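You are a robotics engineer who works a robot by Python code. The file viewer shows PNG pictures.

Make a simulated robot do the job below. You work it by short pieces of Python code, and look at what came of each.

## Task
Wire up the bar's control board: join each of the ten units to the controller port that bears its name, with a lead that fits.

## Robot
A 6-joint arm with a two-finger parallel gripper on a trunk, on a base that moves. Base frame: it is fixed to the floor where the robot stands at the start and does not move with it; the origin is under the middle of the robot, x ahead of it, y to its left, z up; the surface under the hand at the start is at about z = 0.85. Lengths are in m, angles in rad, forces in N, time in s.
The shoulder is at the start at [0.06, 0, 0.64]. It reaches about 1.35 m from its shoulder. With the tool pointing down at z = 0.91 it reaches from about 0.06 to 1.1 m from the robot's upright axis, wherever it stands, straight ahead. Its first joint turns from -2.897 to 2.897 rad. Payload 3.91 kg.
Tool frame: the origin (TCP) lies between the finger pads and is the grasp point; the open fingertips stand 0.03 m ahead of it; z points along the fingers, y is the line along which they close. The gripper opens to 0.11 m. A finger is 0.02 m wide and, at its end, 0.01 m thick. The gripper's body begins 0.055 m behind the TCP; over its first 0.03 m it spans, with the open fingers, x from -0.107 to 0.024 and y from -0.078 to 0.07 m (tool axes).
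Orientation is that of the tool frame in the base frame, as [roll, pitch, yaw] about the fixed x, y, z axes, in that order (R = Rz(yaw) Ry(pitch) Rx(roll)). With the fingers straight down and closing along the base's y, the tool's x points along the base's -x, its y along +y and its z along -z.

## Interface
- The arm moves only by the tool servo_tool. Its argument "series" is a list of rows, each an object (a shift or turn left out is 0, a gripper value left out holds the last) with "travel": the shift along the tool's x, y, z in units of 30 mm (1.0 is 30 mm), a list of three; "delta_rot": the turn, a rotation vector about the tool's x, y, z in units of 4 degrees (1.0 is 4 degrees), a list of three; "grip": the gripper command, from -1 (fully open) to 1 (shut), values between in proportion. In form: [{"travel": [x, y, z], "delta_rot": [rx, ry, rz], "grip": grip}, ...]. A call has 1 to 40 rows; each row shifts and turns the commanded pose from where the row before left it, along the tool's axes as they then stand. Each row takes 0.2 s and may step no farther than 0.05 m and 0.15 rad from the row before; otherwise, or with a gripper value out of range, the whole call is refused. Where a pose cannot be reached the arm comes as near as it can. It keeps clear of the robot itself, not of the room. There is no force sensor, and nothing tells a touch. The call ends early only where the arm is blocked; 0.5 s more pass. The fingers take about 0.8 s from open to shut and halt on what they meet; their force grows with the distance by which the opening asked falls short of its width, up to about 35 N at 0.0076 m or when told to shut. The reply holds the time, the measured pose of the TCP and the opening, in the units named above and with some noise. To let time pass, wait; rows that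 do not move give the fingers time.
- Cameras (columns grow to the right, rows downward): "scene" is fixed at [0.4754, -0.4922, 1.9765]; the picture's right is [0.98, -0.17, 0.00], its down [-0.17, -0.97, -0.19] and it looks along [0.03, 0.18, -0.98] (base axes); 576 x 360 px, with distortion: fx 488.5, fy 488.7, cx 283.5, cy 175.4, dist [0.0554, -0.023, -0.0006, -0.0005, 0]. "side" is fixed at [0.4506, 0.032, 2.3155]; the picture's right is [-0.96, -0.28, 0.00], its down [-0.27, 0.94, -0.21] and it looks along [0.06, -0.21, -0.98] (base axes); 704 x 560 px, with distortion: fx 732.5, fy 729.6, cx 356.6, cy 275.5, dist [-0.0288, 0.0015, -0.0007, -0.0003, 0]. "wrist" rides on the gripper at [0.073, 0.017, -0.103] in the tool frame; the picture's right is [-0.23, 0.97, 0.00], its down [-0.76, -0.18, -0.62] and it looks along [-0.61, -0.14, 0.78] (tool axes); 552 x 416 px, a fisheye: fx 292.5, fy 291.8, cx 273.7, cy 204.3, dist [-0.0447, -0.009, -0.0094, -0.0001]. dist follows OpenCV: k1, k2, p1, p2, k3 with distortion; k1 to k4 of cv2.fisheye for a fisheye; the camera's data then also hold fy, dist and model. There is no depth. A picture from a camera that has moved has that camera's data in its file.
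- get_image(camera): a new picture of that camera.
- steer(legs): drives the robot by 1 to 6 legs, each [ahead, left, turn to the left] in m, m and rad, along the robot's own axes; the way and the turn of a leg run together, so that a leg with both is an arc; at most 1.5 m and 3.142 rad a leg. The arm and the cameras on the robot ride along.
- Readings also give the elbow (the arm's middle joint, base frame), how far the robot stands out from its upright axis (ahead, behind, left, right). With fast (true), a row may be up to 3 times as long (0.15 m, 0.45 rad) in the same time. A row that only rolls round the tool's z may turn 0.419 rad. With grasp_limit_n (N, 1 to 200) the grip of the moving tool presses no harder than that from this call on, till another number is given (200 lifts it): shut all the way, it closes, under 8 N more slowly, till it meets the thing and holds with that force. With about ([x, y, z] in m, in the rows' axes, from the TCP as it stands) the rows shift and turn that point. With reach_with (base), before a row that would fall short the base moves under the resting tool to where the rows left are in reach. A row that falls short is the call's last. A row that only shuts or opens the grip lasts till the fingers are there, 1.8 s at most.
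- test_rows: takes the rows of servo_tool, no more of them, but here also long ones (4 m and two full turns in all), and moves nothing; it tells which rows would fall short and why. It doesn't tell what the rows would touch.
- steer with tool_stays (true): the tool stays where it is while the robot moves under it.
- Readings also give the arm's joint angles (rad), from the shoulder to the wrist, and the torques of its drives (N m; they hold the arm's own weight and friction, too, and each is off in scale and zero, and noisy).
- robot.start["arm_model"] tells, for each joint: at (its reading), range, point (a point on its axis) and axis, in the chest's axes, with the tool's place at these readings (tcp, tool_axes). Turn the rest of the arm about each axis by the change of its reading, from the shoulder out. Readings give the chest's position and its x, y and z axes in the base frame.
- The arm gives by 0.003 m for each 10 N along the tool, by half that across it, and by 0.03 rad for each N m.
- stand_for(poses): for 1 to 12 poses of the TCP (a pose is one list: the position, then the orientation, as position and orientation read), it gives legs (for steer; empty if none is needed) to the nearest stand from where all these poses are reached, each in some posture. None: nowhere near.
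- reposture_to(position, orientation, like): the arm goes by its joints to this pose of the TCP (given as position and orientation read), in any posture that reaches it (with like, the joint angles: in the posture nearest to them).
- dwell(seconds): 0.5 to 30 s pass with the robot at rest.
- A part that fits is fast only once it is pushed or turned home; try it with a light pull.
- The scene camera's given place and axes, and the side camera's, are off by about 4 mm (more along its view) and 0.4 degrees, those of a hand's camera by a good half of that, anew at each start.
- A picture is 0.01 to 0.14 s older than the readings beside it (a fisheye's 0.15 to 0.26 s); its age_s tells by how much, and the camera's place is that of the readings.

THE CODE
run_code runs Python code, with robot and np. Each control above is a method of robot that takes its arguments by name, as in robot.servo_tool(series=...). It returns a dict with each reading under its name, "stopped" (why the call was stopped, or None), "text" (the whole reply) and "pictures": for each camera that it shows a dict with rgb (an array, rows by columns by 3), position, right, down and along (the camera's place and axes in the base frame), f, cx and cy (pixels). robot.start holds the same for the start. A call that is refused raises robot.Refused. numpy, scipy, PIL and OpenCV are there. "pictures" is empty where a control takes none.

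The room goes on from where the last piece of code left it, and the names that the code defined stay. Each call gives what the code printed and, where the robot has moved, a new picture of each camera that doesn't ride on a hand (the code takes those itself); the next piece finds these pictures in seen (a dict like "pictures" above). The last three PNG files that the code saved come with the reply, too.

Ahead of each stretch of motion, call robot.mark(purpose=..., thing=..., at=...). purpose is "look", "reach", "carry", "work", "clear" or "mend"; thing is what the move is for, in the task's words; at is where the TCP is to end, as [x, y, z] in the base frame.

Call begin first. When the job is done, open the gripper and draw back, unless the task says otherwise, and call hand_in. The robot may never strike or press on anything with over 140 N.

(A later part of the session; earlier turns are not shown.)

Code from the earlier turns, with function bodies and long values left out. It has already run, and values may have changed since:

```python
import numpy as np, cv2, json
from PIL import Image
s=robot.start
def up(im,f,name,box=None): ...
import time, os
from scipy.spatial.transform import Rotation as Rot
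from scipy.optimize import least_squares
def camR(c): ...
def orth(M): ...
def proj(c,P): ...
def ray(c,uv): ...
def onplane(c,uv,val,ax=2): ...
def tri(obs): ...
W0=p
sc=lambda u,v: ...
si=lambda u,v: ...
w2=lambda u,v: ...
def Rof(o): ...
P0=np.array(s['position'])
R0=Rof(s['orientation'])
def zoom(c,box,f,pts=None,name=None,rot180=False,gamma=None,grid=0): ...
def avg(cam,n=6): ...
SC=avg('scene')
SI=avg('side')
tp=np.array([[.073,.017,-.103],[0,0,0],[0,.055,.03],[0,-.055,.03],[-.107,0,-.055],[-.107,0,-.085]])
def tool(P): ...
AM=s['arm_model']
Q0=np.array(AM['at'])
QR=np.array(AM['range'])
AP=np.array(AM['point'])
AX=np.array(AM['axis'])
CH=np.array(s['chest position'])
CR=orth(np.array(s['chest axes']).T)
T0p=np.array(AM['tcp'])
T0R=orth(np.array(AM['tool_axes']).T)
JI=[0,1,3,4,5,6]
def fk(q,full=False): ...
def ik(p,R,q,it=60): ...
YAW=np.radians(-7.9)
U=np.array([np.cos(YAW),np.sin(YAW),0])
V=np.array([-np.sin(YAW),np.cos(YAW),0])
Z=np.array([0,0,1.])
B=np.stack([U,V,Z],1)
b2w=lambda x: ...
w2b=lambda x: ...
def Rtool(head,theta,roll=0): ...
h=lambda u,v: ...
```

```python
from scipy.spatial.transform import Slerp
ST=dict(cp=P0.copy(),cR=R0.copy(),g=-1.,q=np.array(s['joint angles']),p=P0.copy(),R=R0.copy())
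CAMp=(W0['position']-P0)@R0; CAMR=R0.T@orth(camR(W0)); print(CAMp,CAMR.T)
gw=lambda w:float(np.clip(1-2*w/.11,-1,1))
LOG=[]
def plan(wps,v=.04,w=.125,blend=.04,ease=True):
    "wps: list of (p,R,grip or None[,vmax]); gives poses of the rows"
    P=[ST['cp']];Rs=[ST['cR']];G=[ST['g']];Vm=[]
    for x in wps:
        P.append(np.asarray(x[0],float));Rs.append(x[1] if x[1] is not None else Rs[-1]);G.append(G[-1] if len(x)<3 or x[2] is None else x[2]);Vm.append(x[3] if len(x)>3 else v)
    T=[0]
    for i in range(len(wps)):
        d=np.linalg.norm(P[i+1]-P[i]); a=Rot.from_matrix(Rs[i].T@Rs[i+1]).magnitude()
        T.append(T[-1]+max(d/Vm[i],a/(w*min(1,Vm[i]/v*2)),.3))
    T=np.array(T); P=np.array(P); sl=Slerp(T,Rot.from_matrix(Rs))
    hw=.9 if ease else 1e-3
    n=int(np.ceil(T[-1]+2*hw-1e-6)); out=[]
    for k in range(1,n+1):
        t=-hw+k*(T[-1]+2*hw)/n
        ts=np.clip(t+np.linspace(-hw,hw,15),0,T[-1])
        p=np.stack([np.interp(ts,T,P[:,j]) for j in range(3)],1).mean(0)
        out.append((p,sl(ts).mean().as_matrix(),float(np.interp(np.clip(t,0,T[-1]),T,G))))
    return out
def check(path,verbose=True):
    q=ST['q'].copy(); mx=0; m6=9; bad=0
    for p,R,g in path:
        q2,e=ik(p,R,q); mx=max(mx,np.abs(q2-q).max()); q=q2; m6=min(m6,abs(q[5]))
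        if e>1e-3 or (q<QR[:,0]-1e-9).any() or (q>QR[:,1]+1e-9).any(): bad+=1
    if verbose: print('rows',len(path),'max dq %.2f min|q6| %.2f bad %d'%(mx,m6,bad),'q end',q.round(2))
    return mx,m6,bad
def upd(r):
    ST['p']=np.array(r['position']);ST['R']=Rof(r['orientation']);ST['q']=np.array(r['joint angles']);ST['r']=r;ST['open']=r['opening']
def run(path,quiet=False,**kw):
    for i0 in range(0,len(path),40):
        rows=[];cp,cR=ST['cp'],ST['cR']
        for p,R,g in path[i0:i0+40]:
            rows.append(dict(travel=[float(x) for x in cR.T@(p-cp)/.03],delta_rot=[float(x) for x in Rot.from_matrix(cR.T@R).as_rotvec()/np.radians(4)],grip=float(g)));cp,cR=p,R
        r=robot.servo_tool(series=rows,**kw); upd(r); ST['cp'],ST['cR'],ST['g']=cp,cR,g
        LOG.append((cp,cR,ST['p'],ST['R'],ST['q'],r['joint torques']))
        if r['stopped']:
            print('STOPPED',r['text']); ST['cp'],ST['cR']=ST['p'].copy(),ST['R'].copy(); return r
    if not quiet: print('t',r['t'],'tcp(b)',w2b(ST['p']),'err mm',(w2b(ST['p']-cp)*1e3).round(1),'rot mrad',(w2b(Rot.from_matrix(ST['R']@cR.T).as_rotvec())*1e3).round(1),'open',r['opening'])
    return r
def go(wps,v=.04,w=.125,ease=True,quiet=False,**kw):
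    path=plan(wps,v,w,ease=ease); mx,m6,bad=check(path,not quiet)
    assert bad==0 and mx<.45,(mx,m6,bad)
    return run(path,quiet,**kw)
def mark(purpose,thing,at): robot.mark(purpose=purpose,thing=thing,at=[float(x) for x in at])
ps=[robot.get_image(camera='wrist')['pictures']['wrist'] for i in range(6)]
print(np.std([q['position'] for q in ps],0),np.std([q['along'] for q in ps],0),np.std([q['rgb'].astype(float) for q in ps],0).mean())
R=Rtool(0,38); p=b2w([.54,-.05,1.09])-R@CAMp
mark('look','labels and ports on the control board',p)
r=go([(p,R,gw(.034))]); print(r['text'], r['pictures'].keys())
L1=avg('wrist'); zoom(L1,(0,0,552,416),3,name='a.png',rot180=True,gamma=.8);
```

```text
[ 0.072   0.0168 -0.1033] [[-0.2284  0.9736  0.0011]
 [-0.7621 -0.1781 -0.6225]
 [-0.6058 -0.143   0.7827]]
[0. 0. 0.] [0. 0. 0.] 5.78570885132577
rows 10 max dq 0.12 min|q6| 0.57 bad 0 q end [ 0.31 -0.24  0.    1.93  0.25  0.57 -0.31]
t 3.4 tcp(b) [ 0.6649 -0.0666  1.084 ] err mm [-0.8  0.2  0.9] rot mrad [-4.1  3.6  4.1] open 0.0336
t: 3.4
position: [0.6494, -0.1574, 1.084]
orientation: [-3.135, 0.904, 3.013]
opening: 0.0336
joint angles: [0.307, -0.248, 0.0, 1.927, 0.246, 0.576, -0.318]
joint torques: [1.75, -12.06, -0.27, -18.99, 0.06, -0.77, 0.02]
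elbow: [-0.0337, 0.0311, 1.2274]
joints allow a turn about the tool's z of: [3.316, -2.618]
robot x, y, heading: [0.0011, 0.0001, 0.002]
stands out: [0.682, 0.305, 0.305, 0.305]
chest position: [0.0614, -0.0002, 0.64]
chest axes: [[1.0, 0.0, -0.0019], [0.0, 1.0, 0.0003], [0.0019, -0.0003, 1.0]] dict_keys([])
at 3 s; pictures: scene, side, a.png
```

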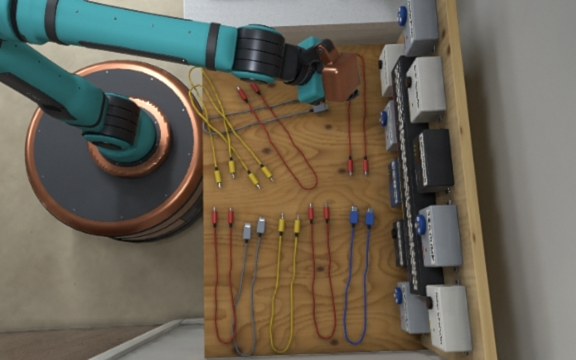

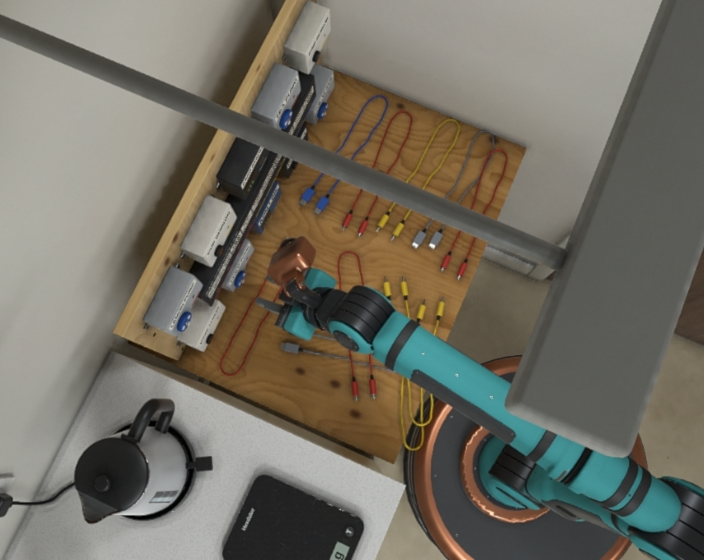

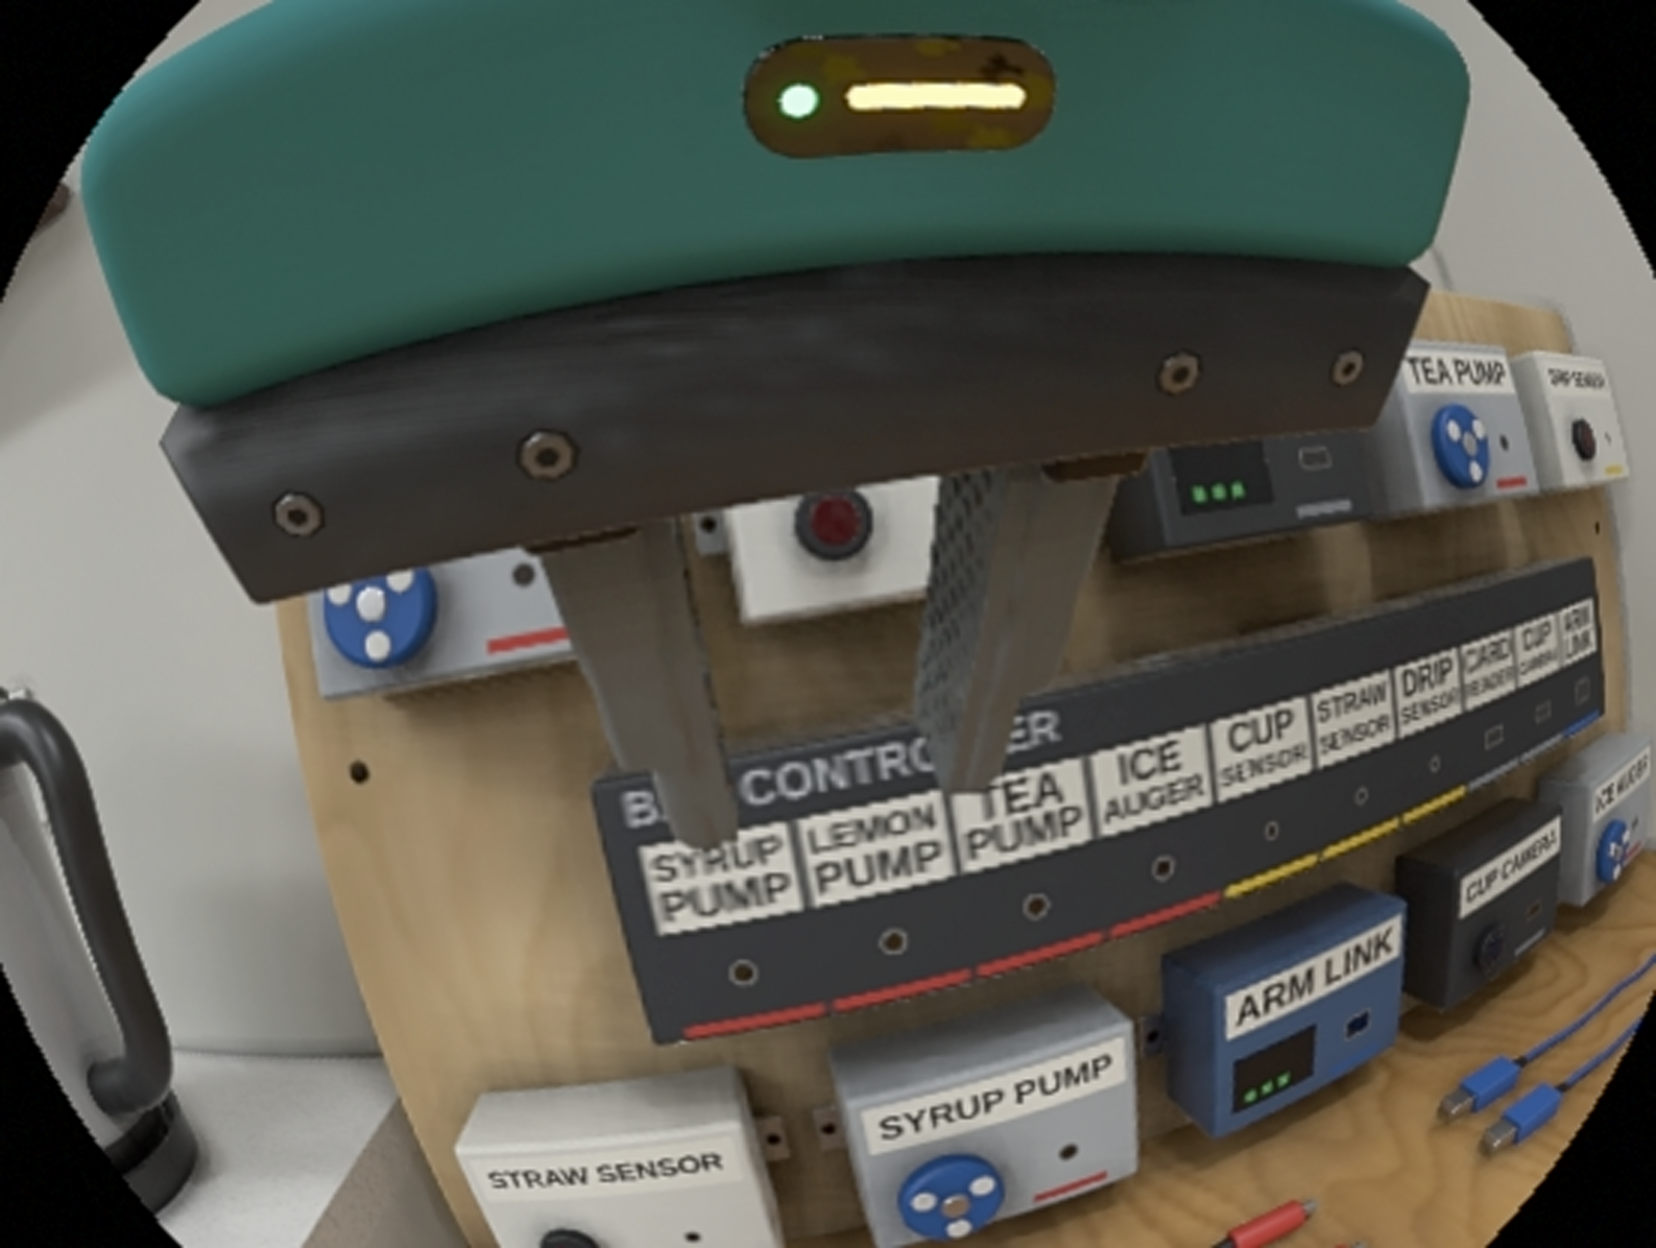

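```python
def tcp_from_cam(c):
    R=orth(camR(c))@CAMR.T; return c['position']-R@CAMp,R
p_,R_=tcp_from_cam(L1)
print('cam-implied - cmd',w2b(p_-ST['cp'])*1e3,w2b(Rot.from_matrix(R_@ST['cR'].T).as_rotvec())*1e3)
print('cam in measured tool',(L1['position']-ST['p'])@ST['R'], Rot.from_matrix(R_@ST['R'].T).as_rotvec()*1e3)
for i in range(4):
    time.sleep(.3); c=robot.get_image(camera='wrist')['pictures']['wrist']; print(c['position'],c['along'],c['age_s'])
SC1=avg('scene'); SI1=avg('side')
G=ST['cp']+ST['cR']@[0,0,.022]
ref=np.array([G+U*f+V*l+Z*.14 for f in(-.04,-.02,0,.02) for l in(0,-.03,-.06,-.09)])
zoom(SC1,(280,20,390,120),10,ref,'a.png',gamma=.7,grid=10)
zoom(SI1,(235,225,345,345),9,ref,'b.png',gamma=.7,grid=10)
def rect(c,u,vr=(.1,-.6),zr=(1.2,.84),res=.0005,gamma=.75):
    vs=np.arange(vr[0],vr[1],-res); zs=np.arange(zr[0],zr[1],-res); vv,zz=np.meshgrid(vs,zs)
    uv=proj(c,b2w(np.c_[np.full(vv.size,u),vv.ravel(),zz.ravel()])).reshape(*vv.shape,2).astype(np.float32)
    im=cv2.remap(c['rgb'],uv[...,0],uv[...,1],cv2.INTER_CUBIC)
    return (255*(im/255.)**gamma).astype(np.uint8)
Image.fromarray(rect(L1,.795)).save('c.png')
```

```text
cam-implied - cmd [-1.1048  1.65    0.0645] [-3.2672  2.3024  4.5885]
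cam in measured tool [ 0.0729  0.0182 -0.1029] [ 0.6417 -1.3481  0.4891]
[ 0.527  -0.1225  1.0903] [ 0.962  -0.2733 -0.0063] 0.209
[ 0.527  -0.1225  1.0903] [ 0.962  -0.2733 -0.0063] 0.209
[ 0.527  -0.1225  1.0903] [ 0.962  -0.2733 -0.0063] 0.209
[ 0.527  -0.1225  1.0903] [ 0.962  -0.2733 -0.0063] 0.209
at 3 s; pictures: a.png, b.png, c.png
```

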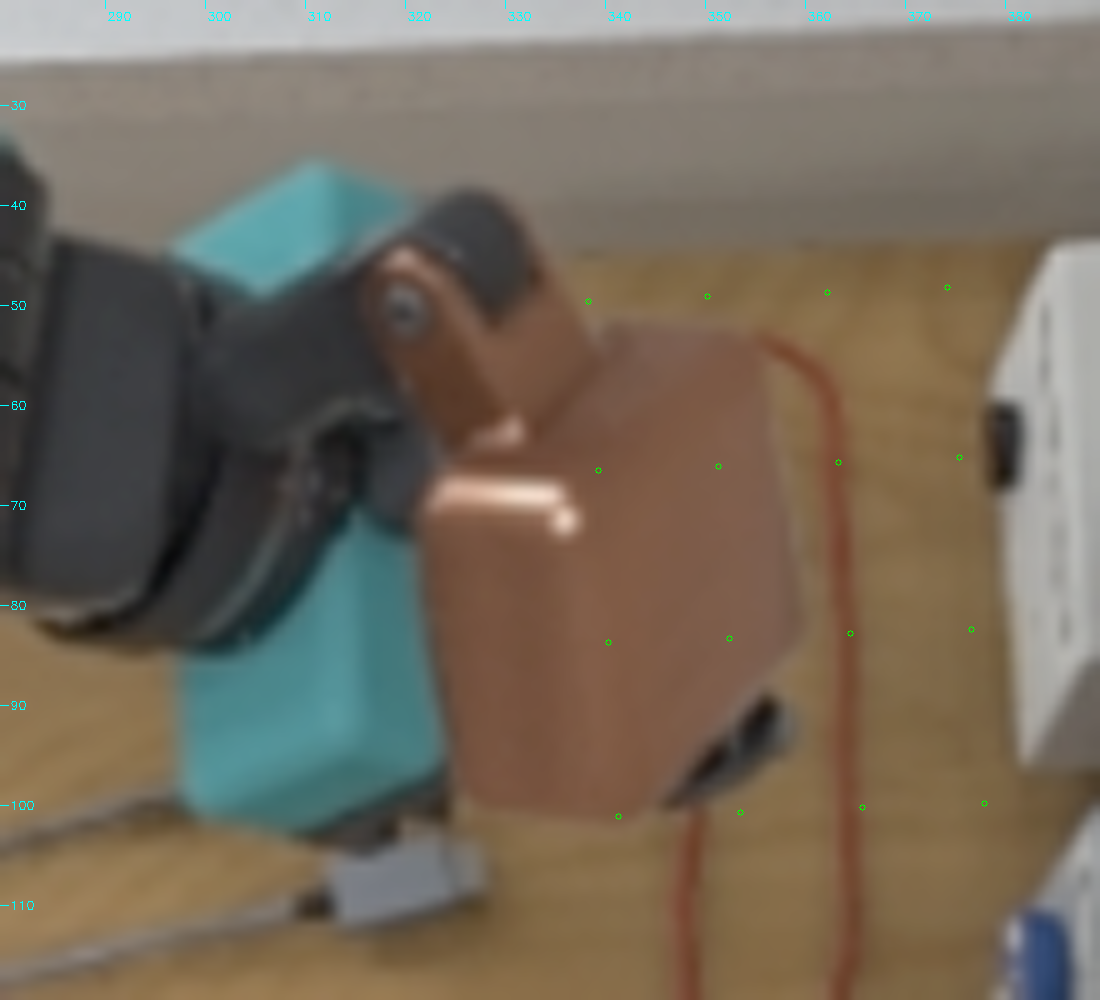

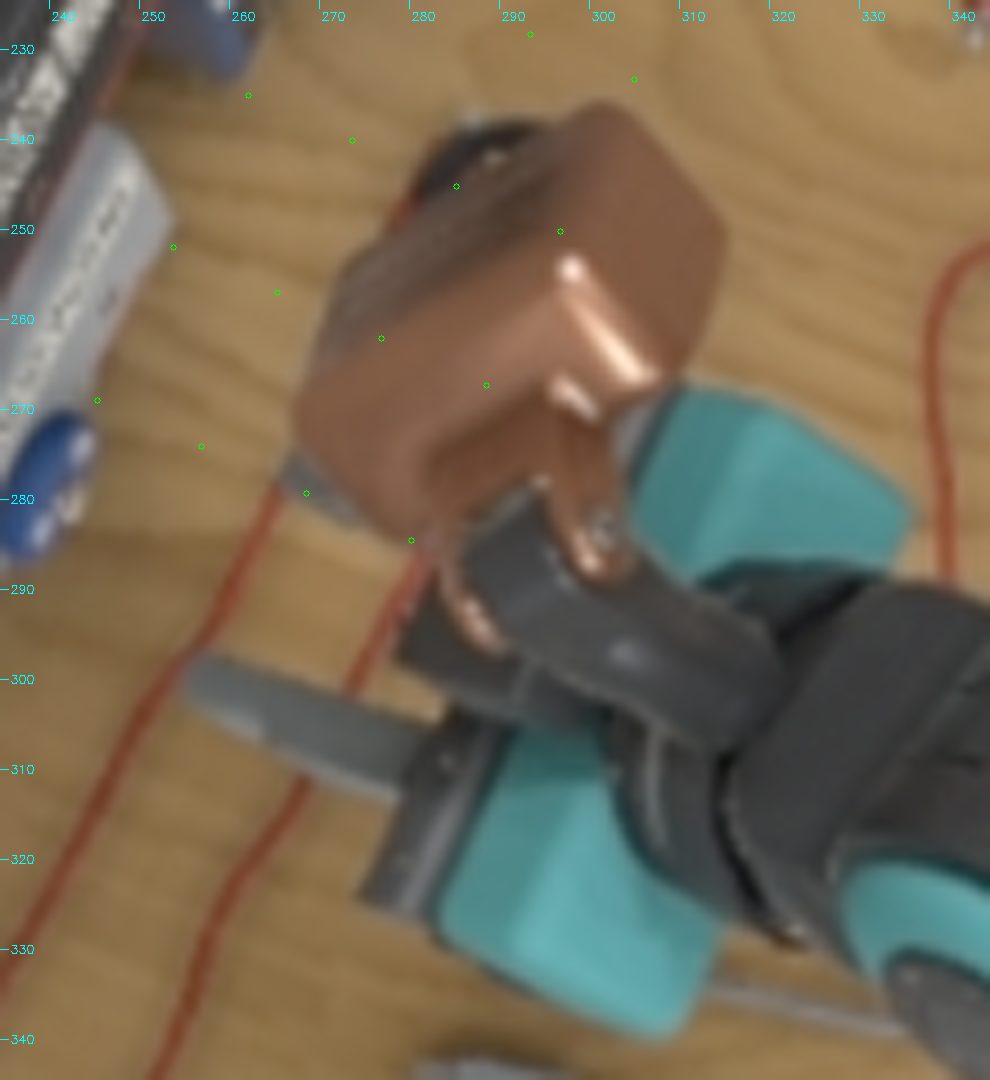

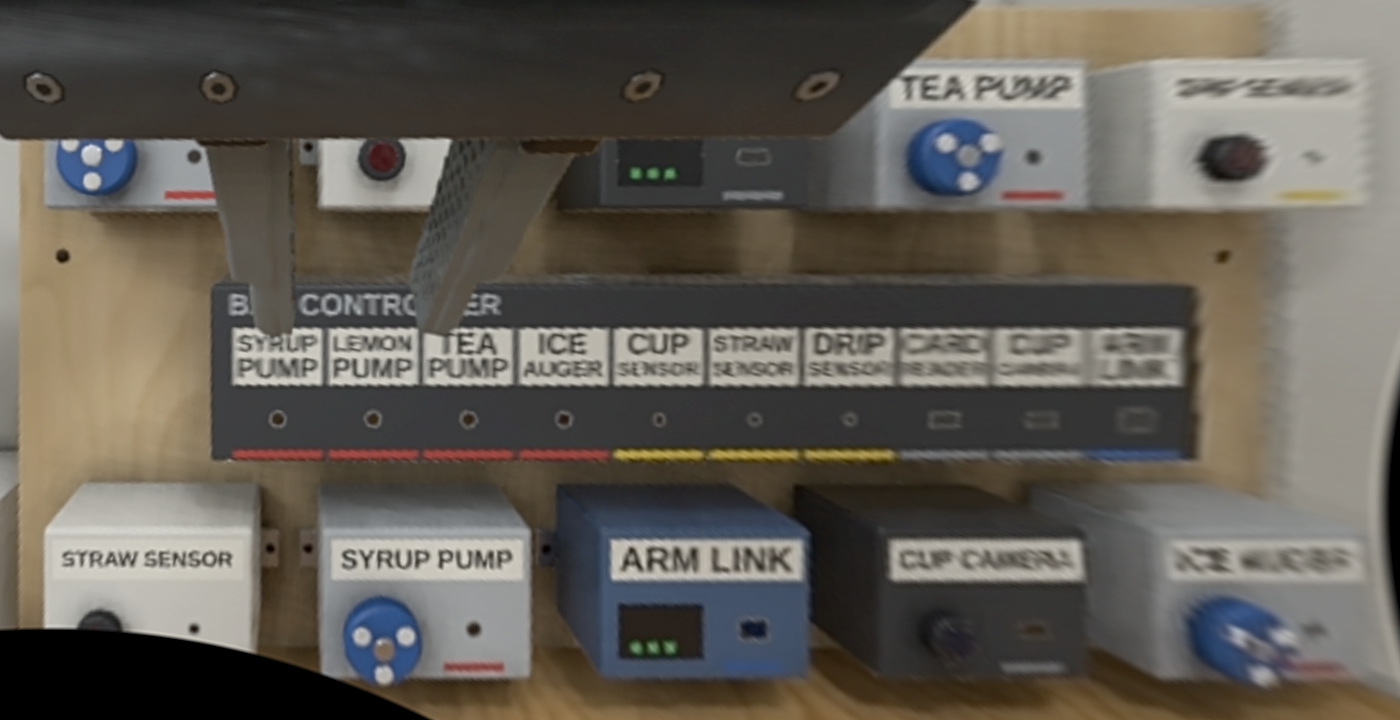

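```python
CAMp=np.array([.0729,.0173,-.1030])
VIEWS={'W0':W0,'L1':L1}
R=Rtool(0,37); p=b2w([.575,-.37,1.03])-R@CAMp
mark('look','flat ports of the controller and units',p)
r=go([(p,R,None)])
L2=avg('wrist',10); VIEWS['L2']=L2
def camdiff(c):
    p_,R_=tcp_from_cam(c)
    print('cam-implied - cmd',(w2b(p_-ST['cp'])*1e3).round(2),(w2b(Rot.from_matrix(R_@ST['cR'].T).as_rotvec())*1e3).round(1),'cam in measured tool',(c['position']-ST['p'])@ST['R'])
camdiff(L2)
zoom(L2,(0,0,552,416),3,name='a.png',rot180=True,gamma=.8)
Image.fromarray(rect(L2,.783,(-.2,-.6),(1.06,.85),.00025,.65)).save('b.png')
```

```text
rows 10 max dq 0.14 min|q6| 0.57 bad 0 q end [ 0.83  0.05  0.    1.75  0.85  0.74 -1.16]
t 6.0 tcp(b) [ 0.6993 -0.3898  1.0293] err mm [-1.8 -2.5  3.1] rot mrad [-4.  0.  1.] open 0.0336
cam-implied - cmd [-1.45 -0.8   1.8 ] [-3.6 -1.1  4.1] cam in measured tool [ 0.0738  0.0186 -0.1019]
at 6 s; pictures: scene, side, a.png, b.png
```

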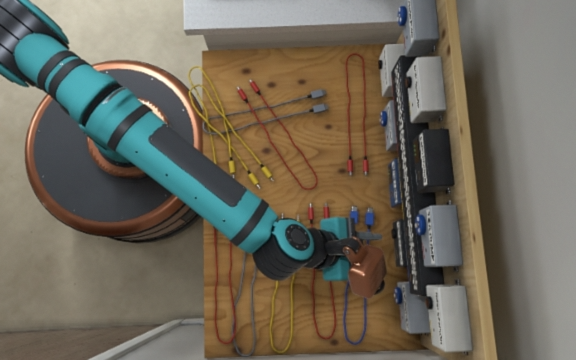

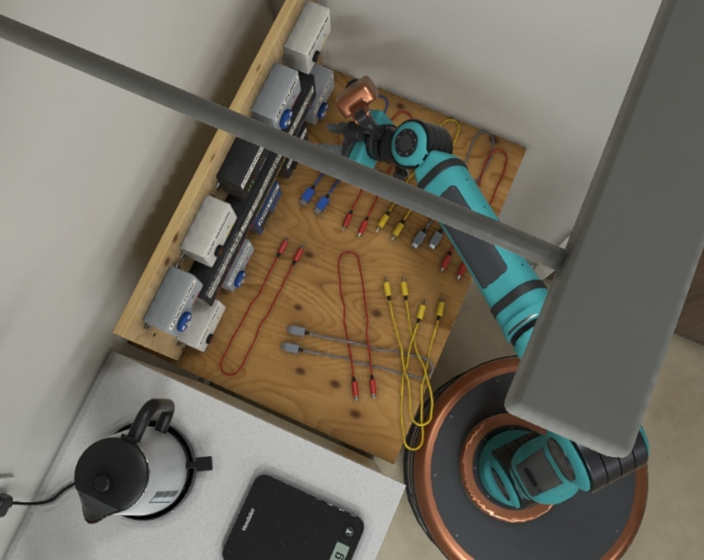

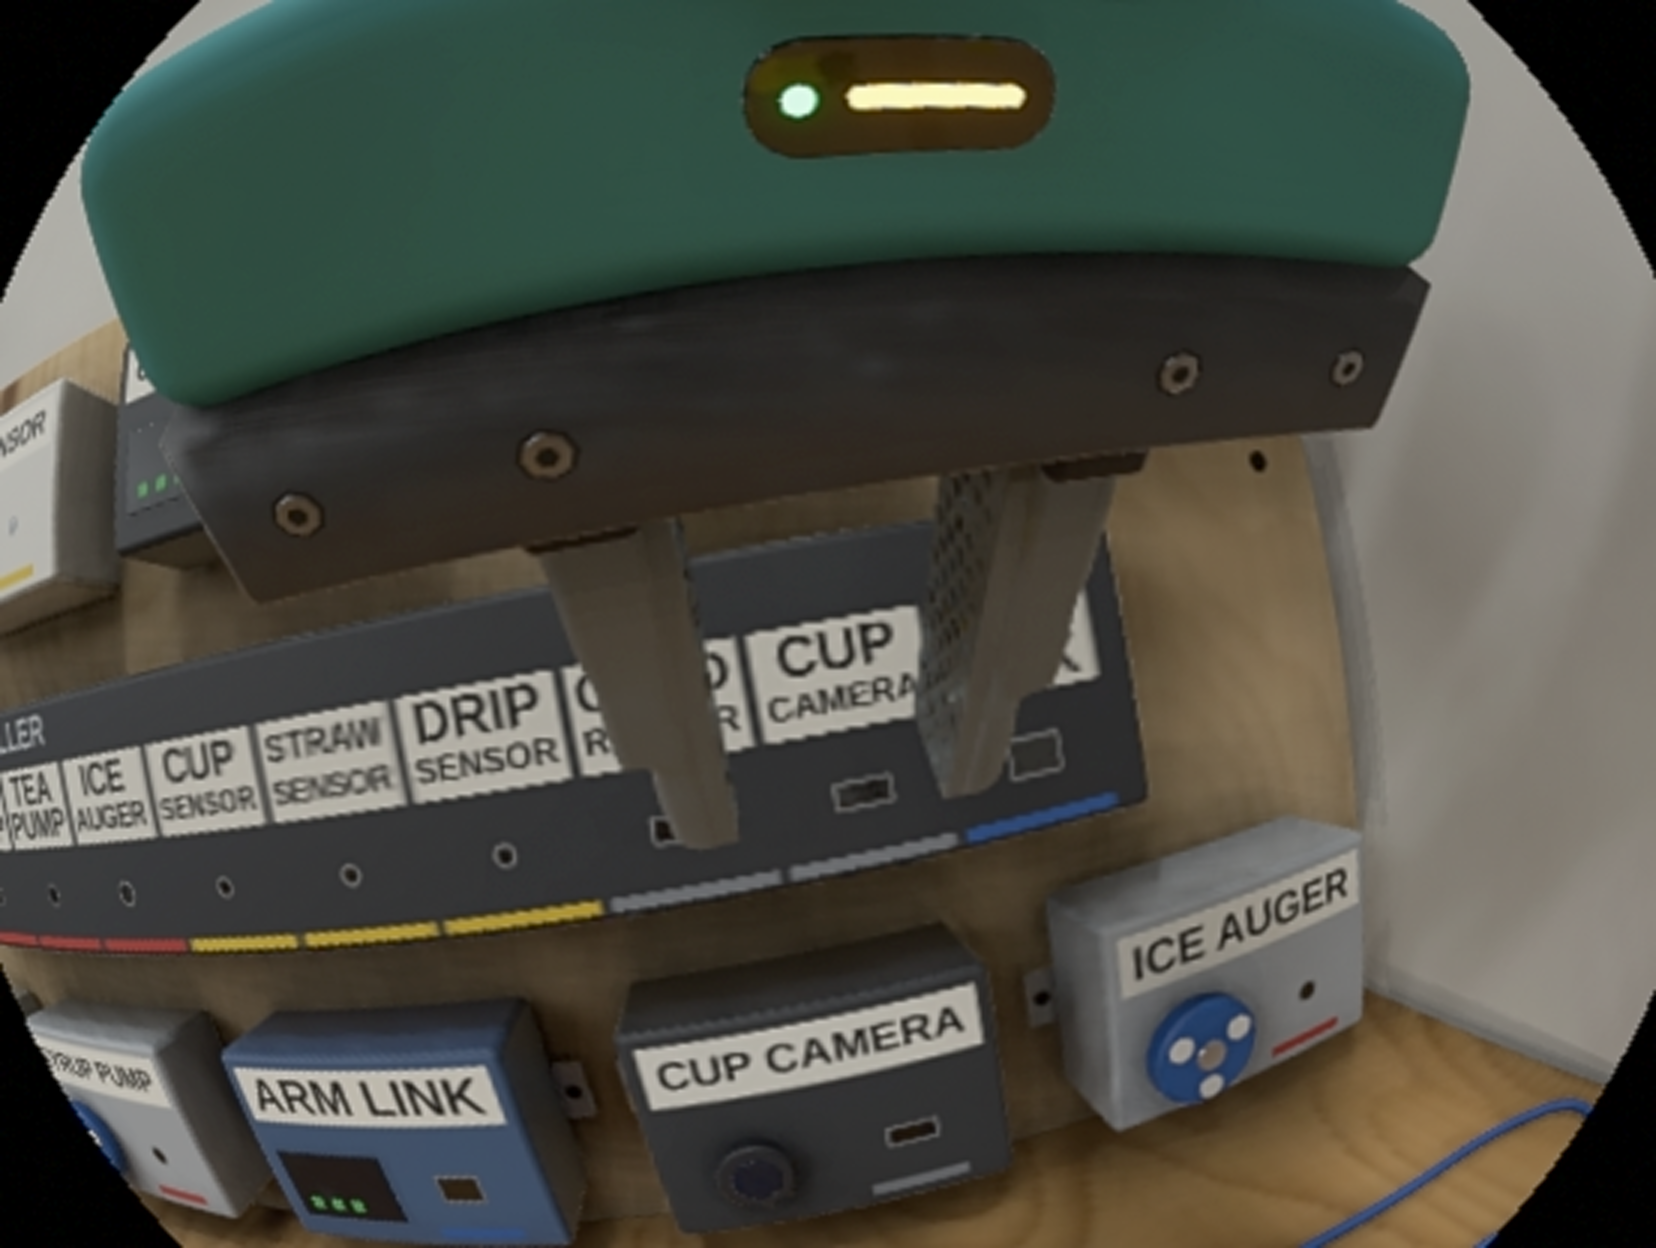

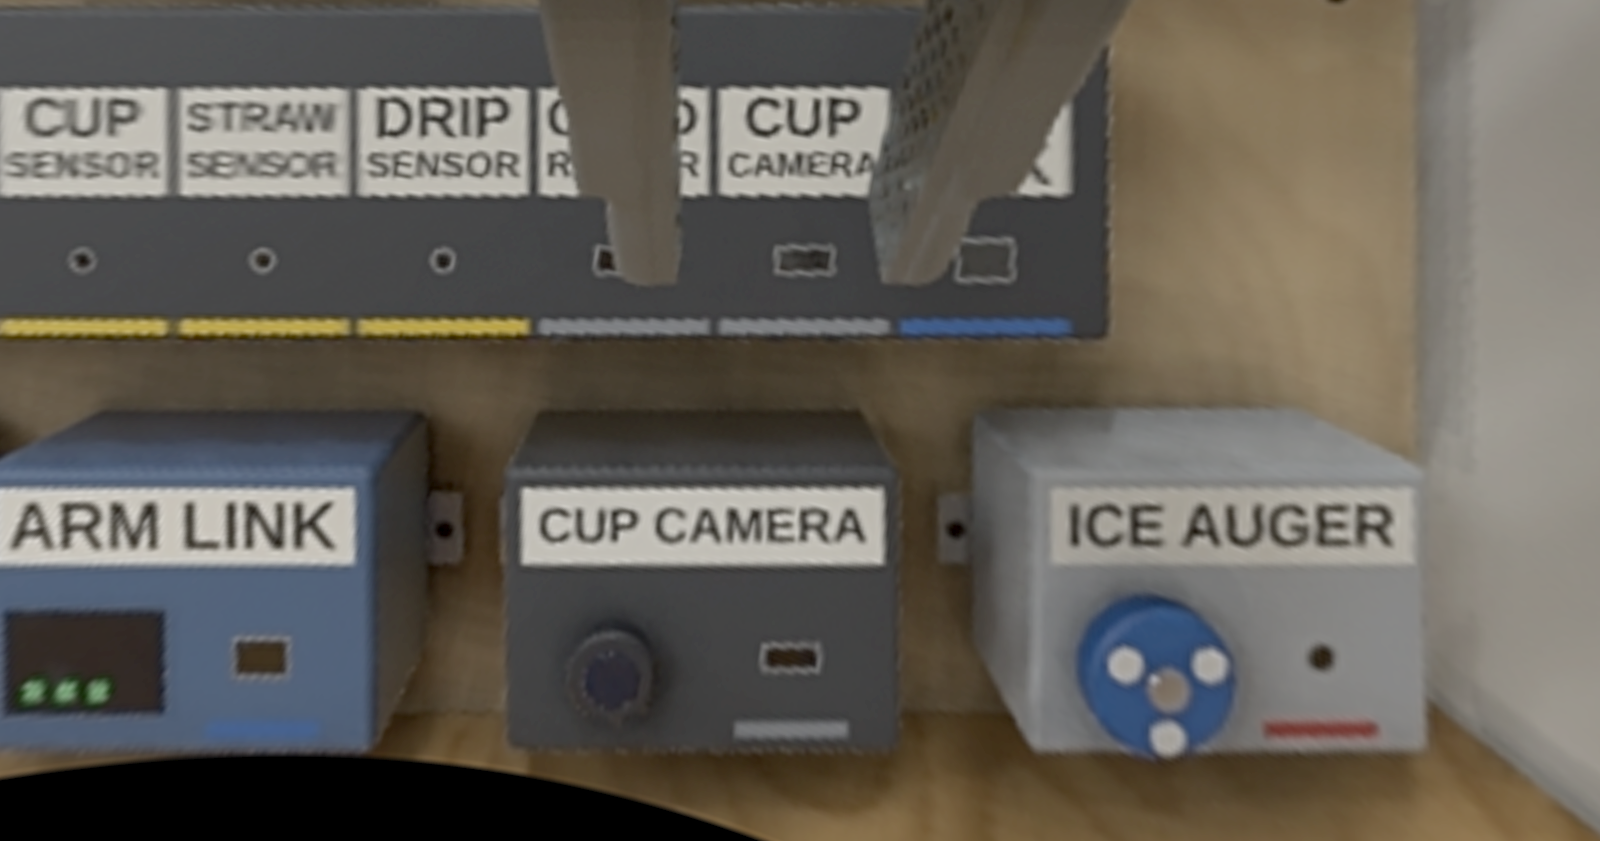

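```python
from scipy.ndimage import map_coordinates, gaussian_filter
# board model in its own frame (same axes as b-frame): face plane u=UF
UF=.782
BM=dict(vc=-.0406,pc=.045,wl=.0423,zl0=1.011,zl1=1.038,zb0=.9761,zb1=.9803,vu=-.0004,pu=.1324,ul0=.0675,ul1=-.0235,uz0=.9188,uz1=.9383,ubw=.0282,ub0=.8755,ub1=.8795,dz=.2246,duL=0.,duU=0.,dvU=0.)
def rects(m):
    out=[]
    for i in range(10):
        v=m['vc']-i*m['pc']; out.append((UF,v+m['wl']/2,v-m['wl']/2,m['zl0'],m['zl1'],'label')); out.append((UF,v+m['wl']/2,v-m['wl']/2,m['zb0'],m['zb1'],'bar'))
    for row in(0,1):
        for k in range(5):
            v=m['vu']-k*m['pu']+row*m['dvU']; d=row*m['dz']; u=UF+(m['duU'] if row else m['duL'])
            out.append((u,v+m['ul0'],v+m['ul1'],m['uz0']+d,m['uz1']+d,'ulabel')); out.append((u,v+m['ubw']/2,v-m['ubw']/2,m['ub0']+d,m['ub1']+d,'ubar'))
    return out
def edgepts(m):
    P=[];N=[];K=[]
    for j,(u,va,vb,za,zb,kind) in enumerate(rects(m)):
        nh={'label':10,'bar':10,'ulabel':20,'ubar':7}[kind]; nv={'label':7,'bar':1,'ulabel':5,'ubar':1}[kind]
        for t in(np.arange(nh)+1)/(nh+1):
            v=va+(vb-va)*t; P+=[(u,v,za),(u,v,zb)]; N+=[(0,0,-1),(0,0,1)];K+=[j,j]
        for t in(np.arange(nv)+1)/(nv+1):
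            z=za+(zb-za)*t; P+=[(u,va,z),(u,vb,z)]; N+=[(0,1,0),(0,-1,0)];K+=[j,j]
    return np.array(P),np.array(N,float),np.array(K)
def adj(c,x):
    "camera moved by x=(dp[3], drot[3]) in base axes"
    d=dict(c); Rm=Rot.from_rotvec(x[3:6]).as_matrix()@orth(camR(c)); d['position']=c['position']+x[:3]; d['right'],d['down'],d['along']=Rm.T; return d
BODY=np.zeros((416,552),np.uint8)
pb=np.array([(262,610),(155,445),(165,405),(80,200),(75,130),(290,-5),(1470,-5),(1475,130),(1440,265),(1385,438),(1155,455),(1150,478),(700,520),(640,548),(520,560)],float)
cv2.fillPoly(BODY,[np.round(np.c_[552-pb[:,0]/3,416-pb[:,1]/3]).astype(np.int32)],1)
CIRC=cv2.erode((cv2.GaussianBlur(L2['rgb'].max(2).astype(np.float32),(0,0),2)>14).astype(np.uint8),np.ones((9,9),np.uint8))
yy,xx=np.mgrid[:416,:552]; CIRC=(np.hypot(xx-273.7,yy-204.3)<285).astype(np.uint8)
def fingermask(c,op,grow=.003):
    M=np.zeros((416,552),np.uint8); cc=dict(c); cc['position']=CAMp; cc['right'],cc['down'],cc['along']=CAMR.T
    for sg in(1,-1):
        pts=np.array([(x,sg*(op/2+y),z) for z,th,hw in((.03,.01,.01),(0,.014,.012),(-.055,.022,.016)) for x in(-hw-grow,hw+grow) for y in(-grow,th+grow)])
        cv2.fillConvexPoly(M,cv2.convexHull(np.round(proj(cc,pts)).astype(np.int32)),1)
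    return M
def valid(c,op): return (CIRC>0)&(BODY==0)&(fingermask(c,op)==0)
def lin(im): return (im/255.)**2.2
def measure(c,m,mask,rng=2.5):
    P,N,K=edgepts(m); Pw=b2w(P); uv=proj(c,Pw)
    Tt=np.cross(N,[1,0,0]); t2=proj(c,Pw+b2w(Tt)*1e-4)-uv; n2=proj(c,Pw+b2w(N)*1e-4)-uv
    t2/=np.linalg.norm(t2,axis=1)[:,None]; n=np.c_[-t2[:,1],t2[:,0]]; sc_=(n*n2).sum(1); n*=np.sign(sc_)[:,None]; pxmm=np.abs(sc_)*10
    ok=(uv[:,0]>4)&(uv[:,0]<547)&(uv[:,1]>4)&(uv[:,1]<411)&(pxmm>.75)&(((Pw-c['position'])@c['along'])>0)
    ok[ok]=mask[np.round(uv[ok,1]).astype(int),np.round(uv[ok,0]).astype(int)]
    im=c['rgb'].astype(float); ss=np.arange(-rng-1,rng+1.01,.25); res=[]
    kinds=[r[5] for r in rects(m)]
    for i in np.where(ok)[0]:
        q=uv[i]+ss[:,None,None]*n[i]+np.array([-1.5,-.5,.5,1.5])[None,:,None]*t2[i]*(1 if kinds[K[i]][-3:]!='bar' or N[i,2]!=0 else .5)
        pr=np.stack([map_coordinates(im[...,ch],[q[...,1],q[...,0]],order=1).mean(1) for ch in range(3)],1)
        g=pr[:-4]-pr[4:]   # inside minus outside
        j=K[i]
        if kinds[j] in('label','ulabel','bar'): gg=np.linalg.norm(g,axis=1)*np.sign(g.sum(1))
        else: gg=np.linalg.norm(g,axis=1)*(np.sign(g[:,0]-g[:,2]) if np.abs(g[:,0]-g[:,2]).max()>20 and (j-21)//2 in(0,1,4,5,6,8,9) else np.sign(g.sum(1)))
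        sm=ss[2:-2]; k=np.argmax(gg)
        if gg[k]<28 or k<2 or k>len(gg)-3: continue
        a,b_=max(k-4,0),min(k+5,len(gg)); w=np.maximum(gg[a:b_]-.5*gg[k],0); off=(w*sm[a:b_]).sum()/w.sum()
        res.append((i,*(uv[i]+off*n[i]),*n[i]))
    return np.array(res)
KEYS=[k for k in BM if k not in('pc',)]
def bundle(views,m,rngs=(3,2,1.5),free=KEYS):
    cams=[v['c'] for v in views]
    for rng in rngs:
        ms=[measure(c,m,v['mask'],rng) for c,v in zip(cams,views)]
        def f(x):
            mm=dict(m); 
            for k,d in zip(free,x): mm[k]=m[k]+d*1e-3
            P,N,K=edgepts(mm); Pw=b2w(P); r=[]
            for j,(c,me) in enumerate(zip(cams,ms)):
                y=x[len(free)+7*j:len(free)+7*j+7]; cc=adj(c,y[:6]*1e-3)
                r.append(((proj(cc,Pw[me[:,0].astype(int)])-me[:,1:3])*me[:,3:5]).sum(1)+y[6]); r.append(y[:6]*.02)
            r.append(x[:len(free)]*.02)
            return np.concatenate(r)
        so=least_squares(f,np.zeros(len(free)+7*len(views)),loss='cauchy',f_scale=.25); x=so.x
        m=dict(m)
        for k,d in zip(free,x): m[k]+=d*1e-3
        cams=[adj(c,x[len(free)+7*j:len(free)+7*j+6]*1e-3) for j,c in enumerate(cams)]
        print([len(a) for a in ms],'med',np.median(np.abs(so.fun)).round(3),'dil',x[len(free)+6::7].round(2))
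    return m,cams
vw=[dict(c=L1,mask=valid(L1,.034)),dict(c=L2,mask=valid(L2,.034))]
m1,cams=bundle(vw,BM)
print({k:round(v,5) for k,v in m1.items()})
def cdiff(a,b): return (w2b(a['position']-b['position'])*1e3).round(2),(w2b(Rot.from_matrix(orth(camR(a))@orth(camR(b)).T).as_rotvec())*1e3).round(1)
for c,v in zip(cams,vw): print(cdiff(c,v['c']))
def showfit(c,m,mask,name,f=3):
    me=measure(c,m,mask,1.5); im=cv2.resize(c['rgb'],None,fx=f,fy=f,interpolation=cv2.INTER_CUBIC); im[cv2.resize(mask.astype(np.uint8),None,fx=f,fy=f,interpolation=0)==0]//=2
    uv=proj(c,b2w(edgepts(m)[0][me[:,0].astype(int)])); e=((uv-me[:,1:3])*me[:,3:5]).sum(1)
    for q,ee in zip(uv,e): cv2.circle(im,tuple(((q+.5)*f).astype(int)),2,(0,255,0) if abs(ee)<.4 else(255,0,255),-1)
    Image.fromarray(im[::-1,::-1]).save(name)
showfit(cams[0],m1,vw[0]['mask'],'a.png');showfit(cams[1],m1,vw[1]['mask'],'b.png')
```

```text
[370, 490] med 0.053 dil [-0.03 -0.04]
[372, 490] med 0.053 dil [-0.01 -0.02]
[378, 490] med 0.052 dil [-0.01 -0.01]
{'vc': np.float64(-0.04003), 'pc': 0.045, 'wl': np.float64(0.0422), 'zl0': np.float64(1.01112), 'zl1': np.float64(1.0378), 'zb0': np.float64(0.97658), 'zb1': np.float64(0.98009), 'vu': np.float64(-0.00079), 'pu': np.float64(0.13196), 'ul0': np.float64(0.06709), 'ul1': np.float64(-0.02324), 'uz0': np.float64(0.91915), 'uz1': np.float64(0.93811), 'ubw': np.float64(0.02824), 'ub0': np.float64(0.87611), 'ub1': np.float64(0.87992), 'dz': np.float64(0.22259), 'duL': np.float64(-0.00022), 'duU': np.float64(-0.00044), 'dvU': np.float64(0.00073)}
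(array([ 1.51, -0.93, -0.98]), array([-0.9,  1.7,  0. ]))
(array([-0.72,  0.72, -0.43]), array([ 0.5, -1.2,  0.5]))
at 6 s; pictures: a.png, b.png
```

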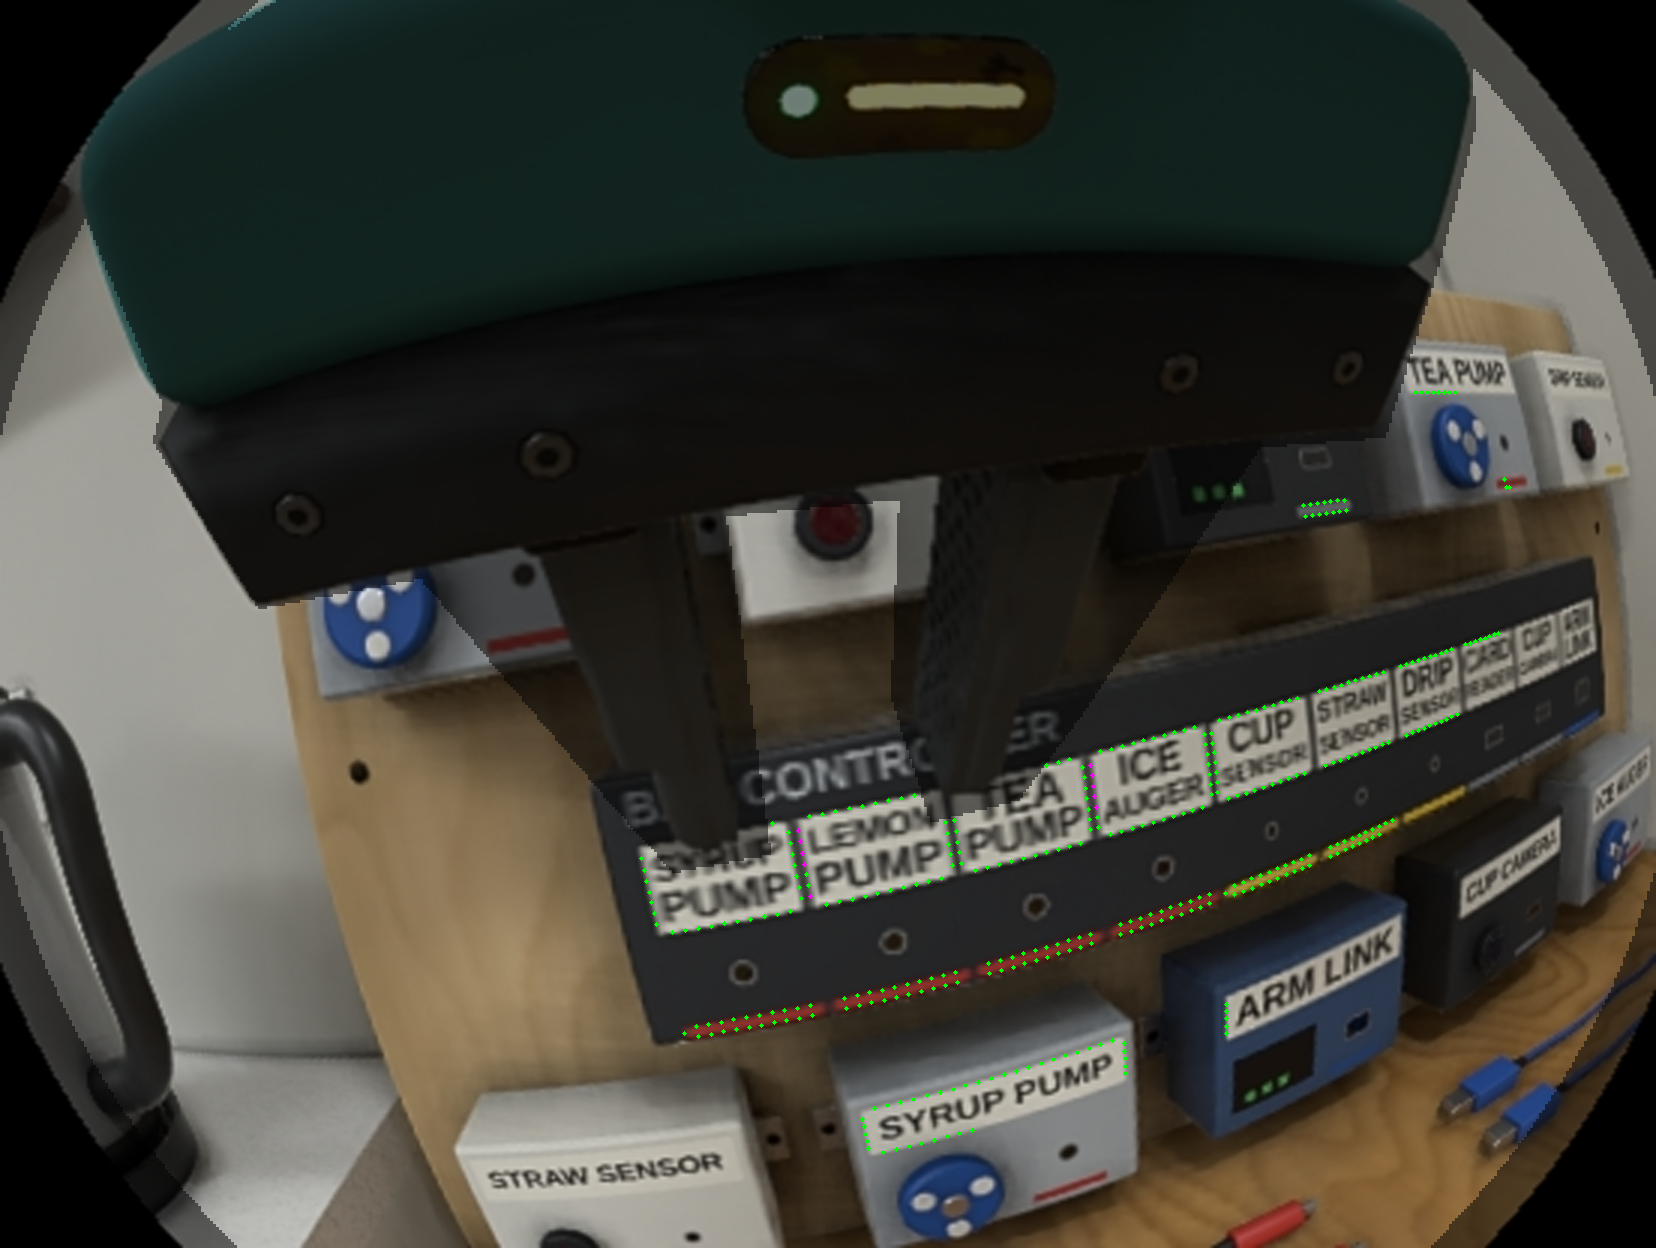

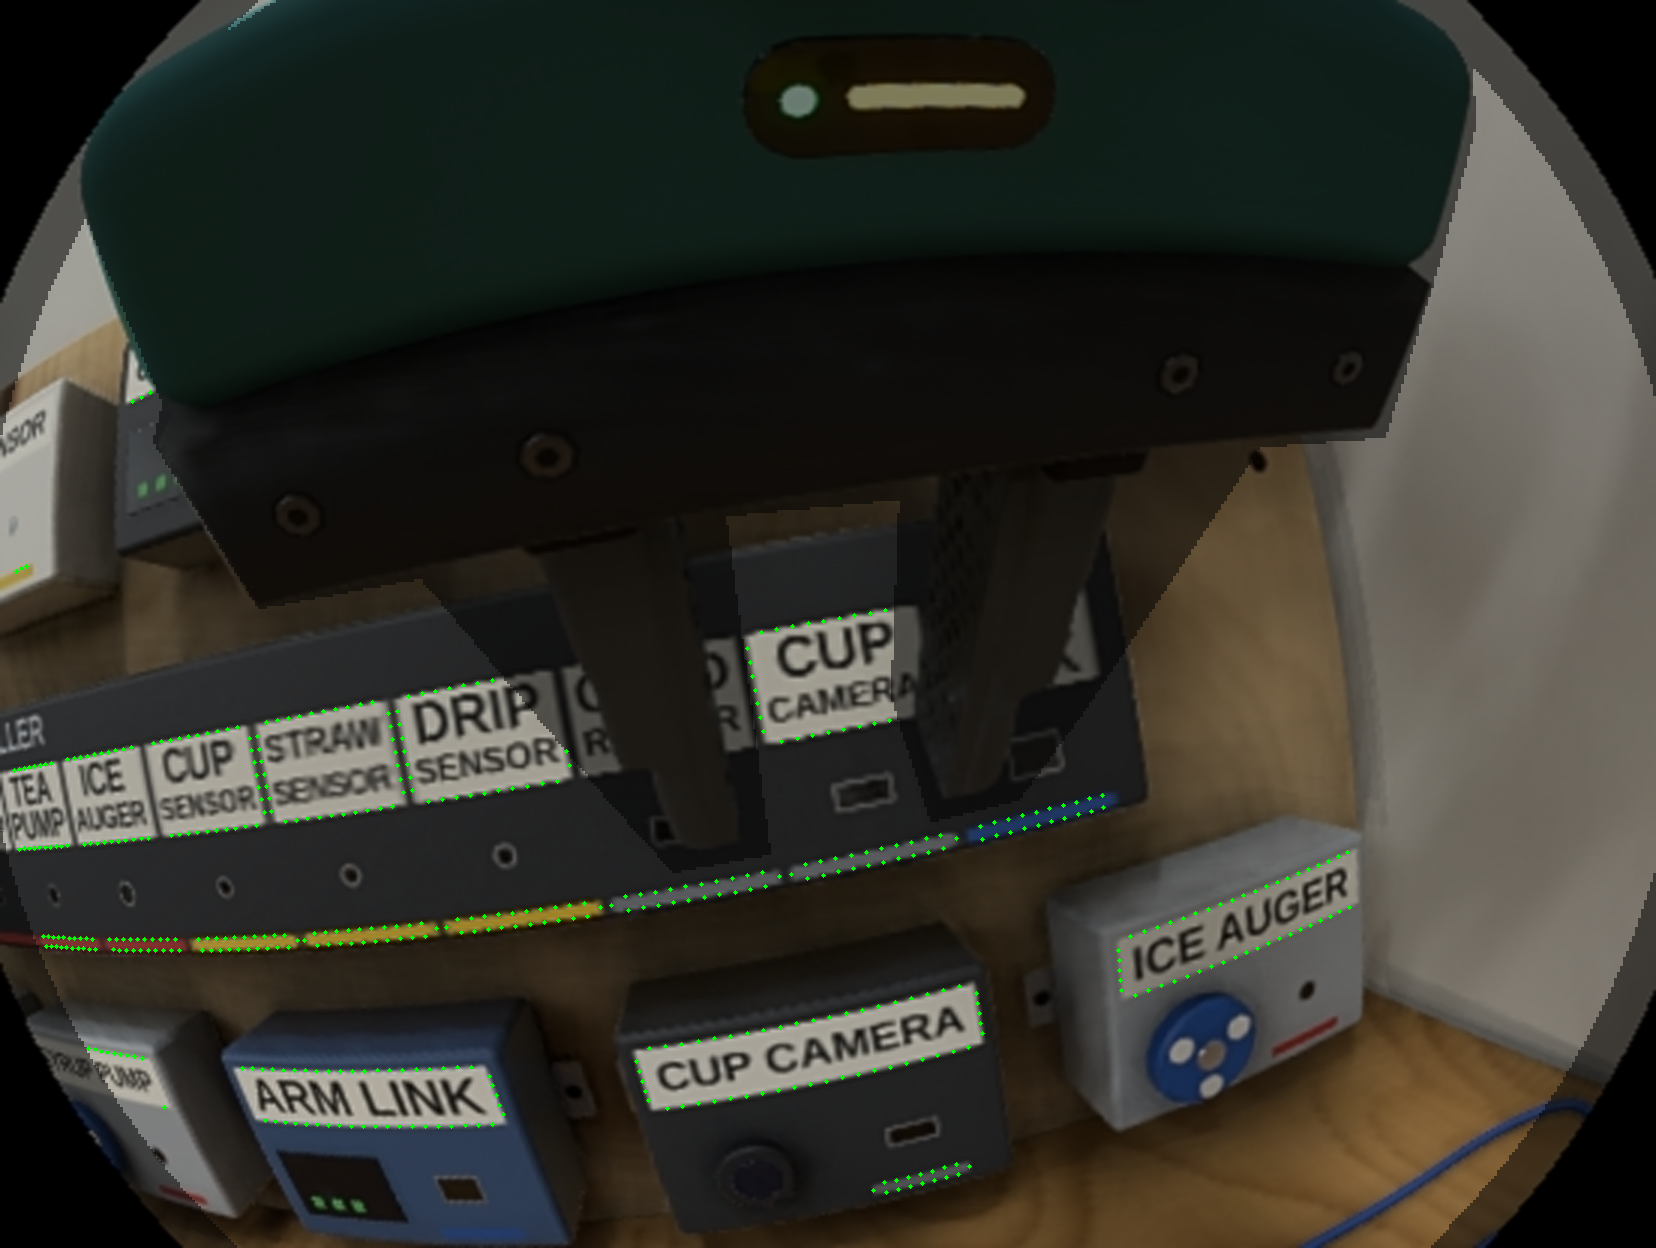

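```python
BM=m1; L1c,L2c=cams
def top(c,z,ur,vr,res=.0005,gamma=.8,grid=None,mask=None):
    "top view: up = +u, left = +v"
    us=np.arange(ur[1],ur[0],-res); vs=np.arange(vr[1],vr[0],-res); vv,uu=np.meshgrid(vs,us)
    Pw=b2w(np.c_[uu.ravel(),vv.ravel(),np.full(uu.size,z)])
    uv=proj(c,Pw).reshape(*uu.shape,2).astype(np.float32)
    im=cv2.remap(c['rgb'],uv[...,0],uv[...,1],cv2.INTER_CUBIC)
    im=(255*(im/255.)**gamma).astype(np.uint8)
    if grid:
        for g in np.arange(np.ceil(ur[0]/grid),ur[1]/grid)*grid:
            Y=int(round((ur[1]-g)/res)); cv2.line(im,(0,Y),(10,Y),(0,255,255),1); cv2.putText(im,'%.2f'%g,(12,Y+4),0,.4,(0,255,255),1)
        for g in np.arange(np.ceil(vr[0]/grid),vr[1]/grid)*grid:
            X=int(round((vr[1]-g)/res)); cv2.line(im,(X,0),(X,10),(0,255,255),1); cv2.putText(im,'%.2f'%g,(X-18,22),0,.4,(0,255,255),1)
    if mask is not None: return im,cv2.remap(mask.astype(np.uint8),uv[...,0],uv[...,1],0)>0
    return im
def save(im,n): Image.fromarray(im).save(n)
save(top(W0,.856,(.42,.78),(-.4,.05),.0003,grid=.02),'a.png')
SC2=avg('scene',10); SI2=avg('side',10)
save(np.vstack([top(SC1,.853,(.33,.8),(-.62,.13),.0006,grid=.05),top(SI2,.853,(.33,.8),(-.62,.13),.0006,grid=.05)]),'b.png')
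save(np.hstack([zoom(L1,(0,20,160,120),8,rot180=True,gamma=.7)]),'c.png')
```

```text
at 6 s; pictures: a.png, b.png, c.png
```

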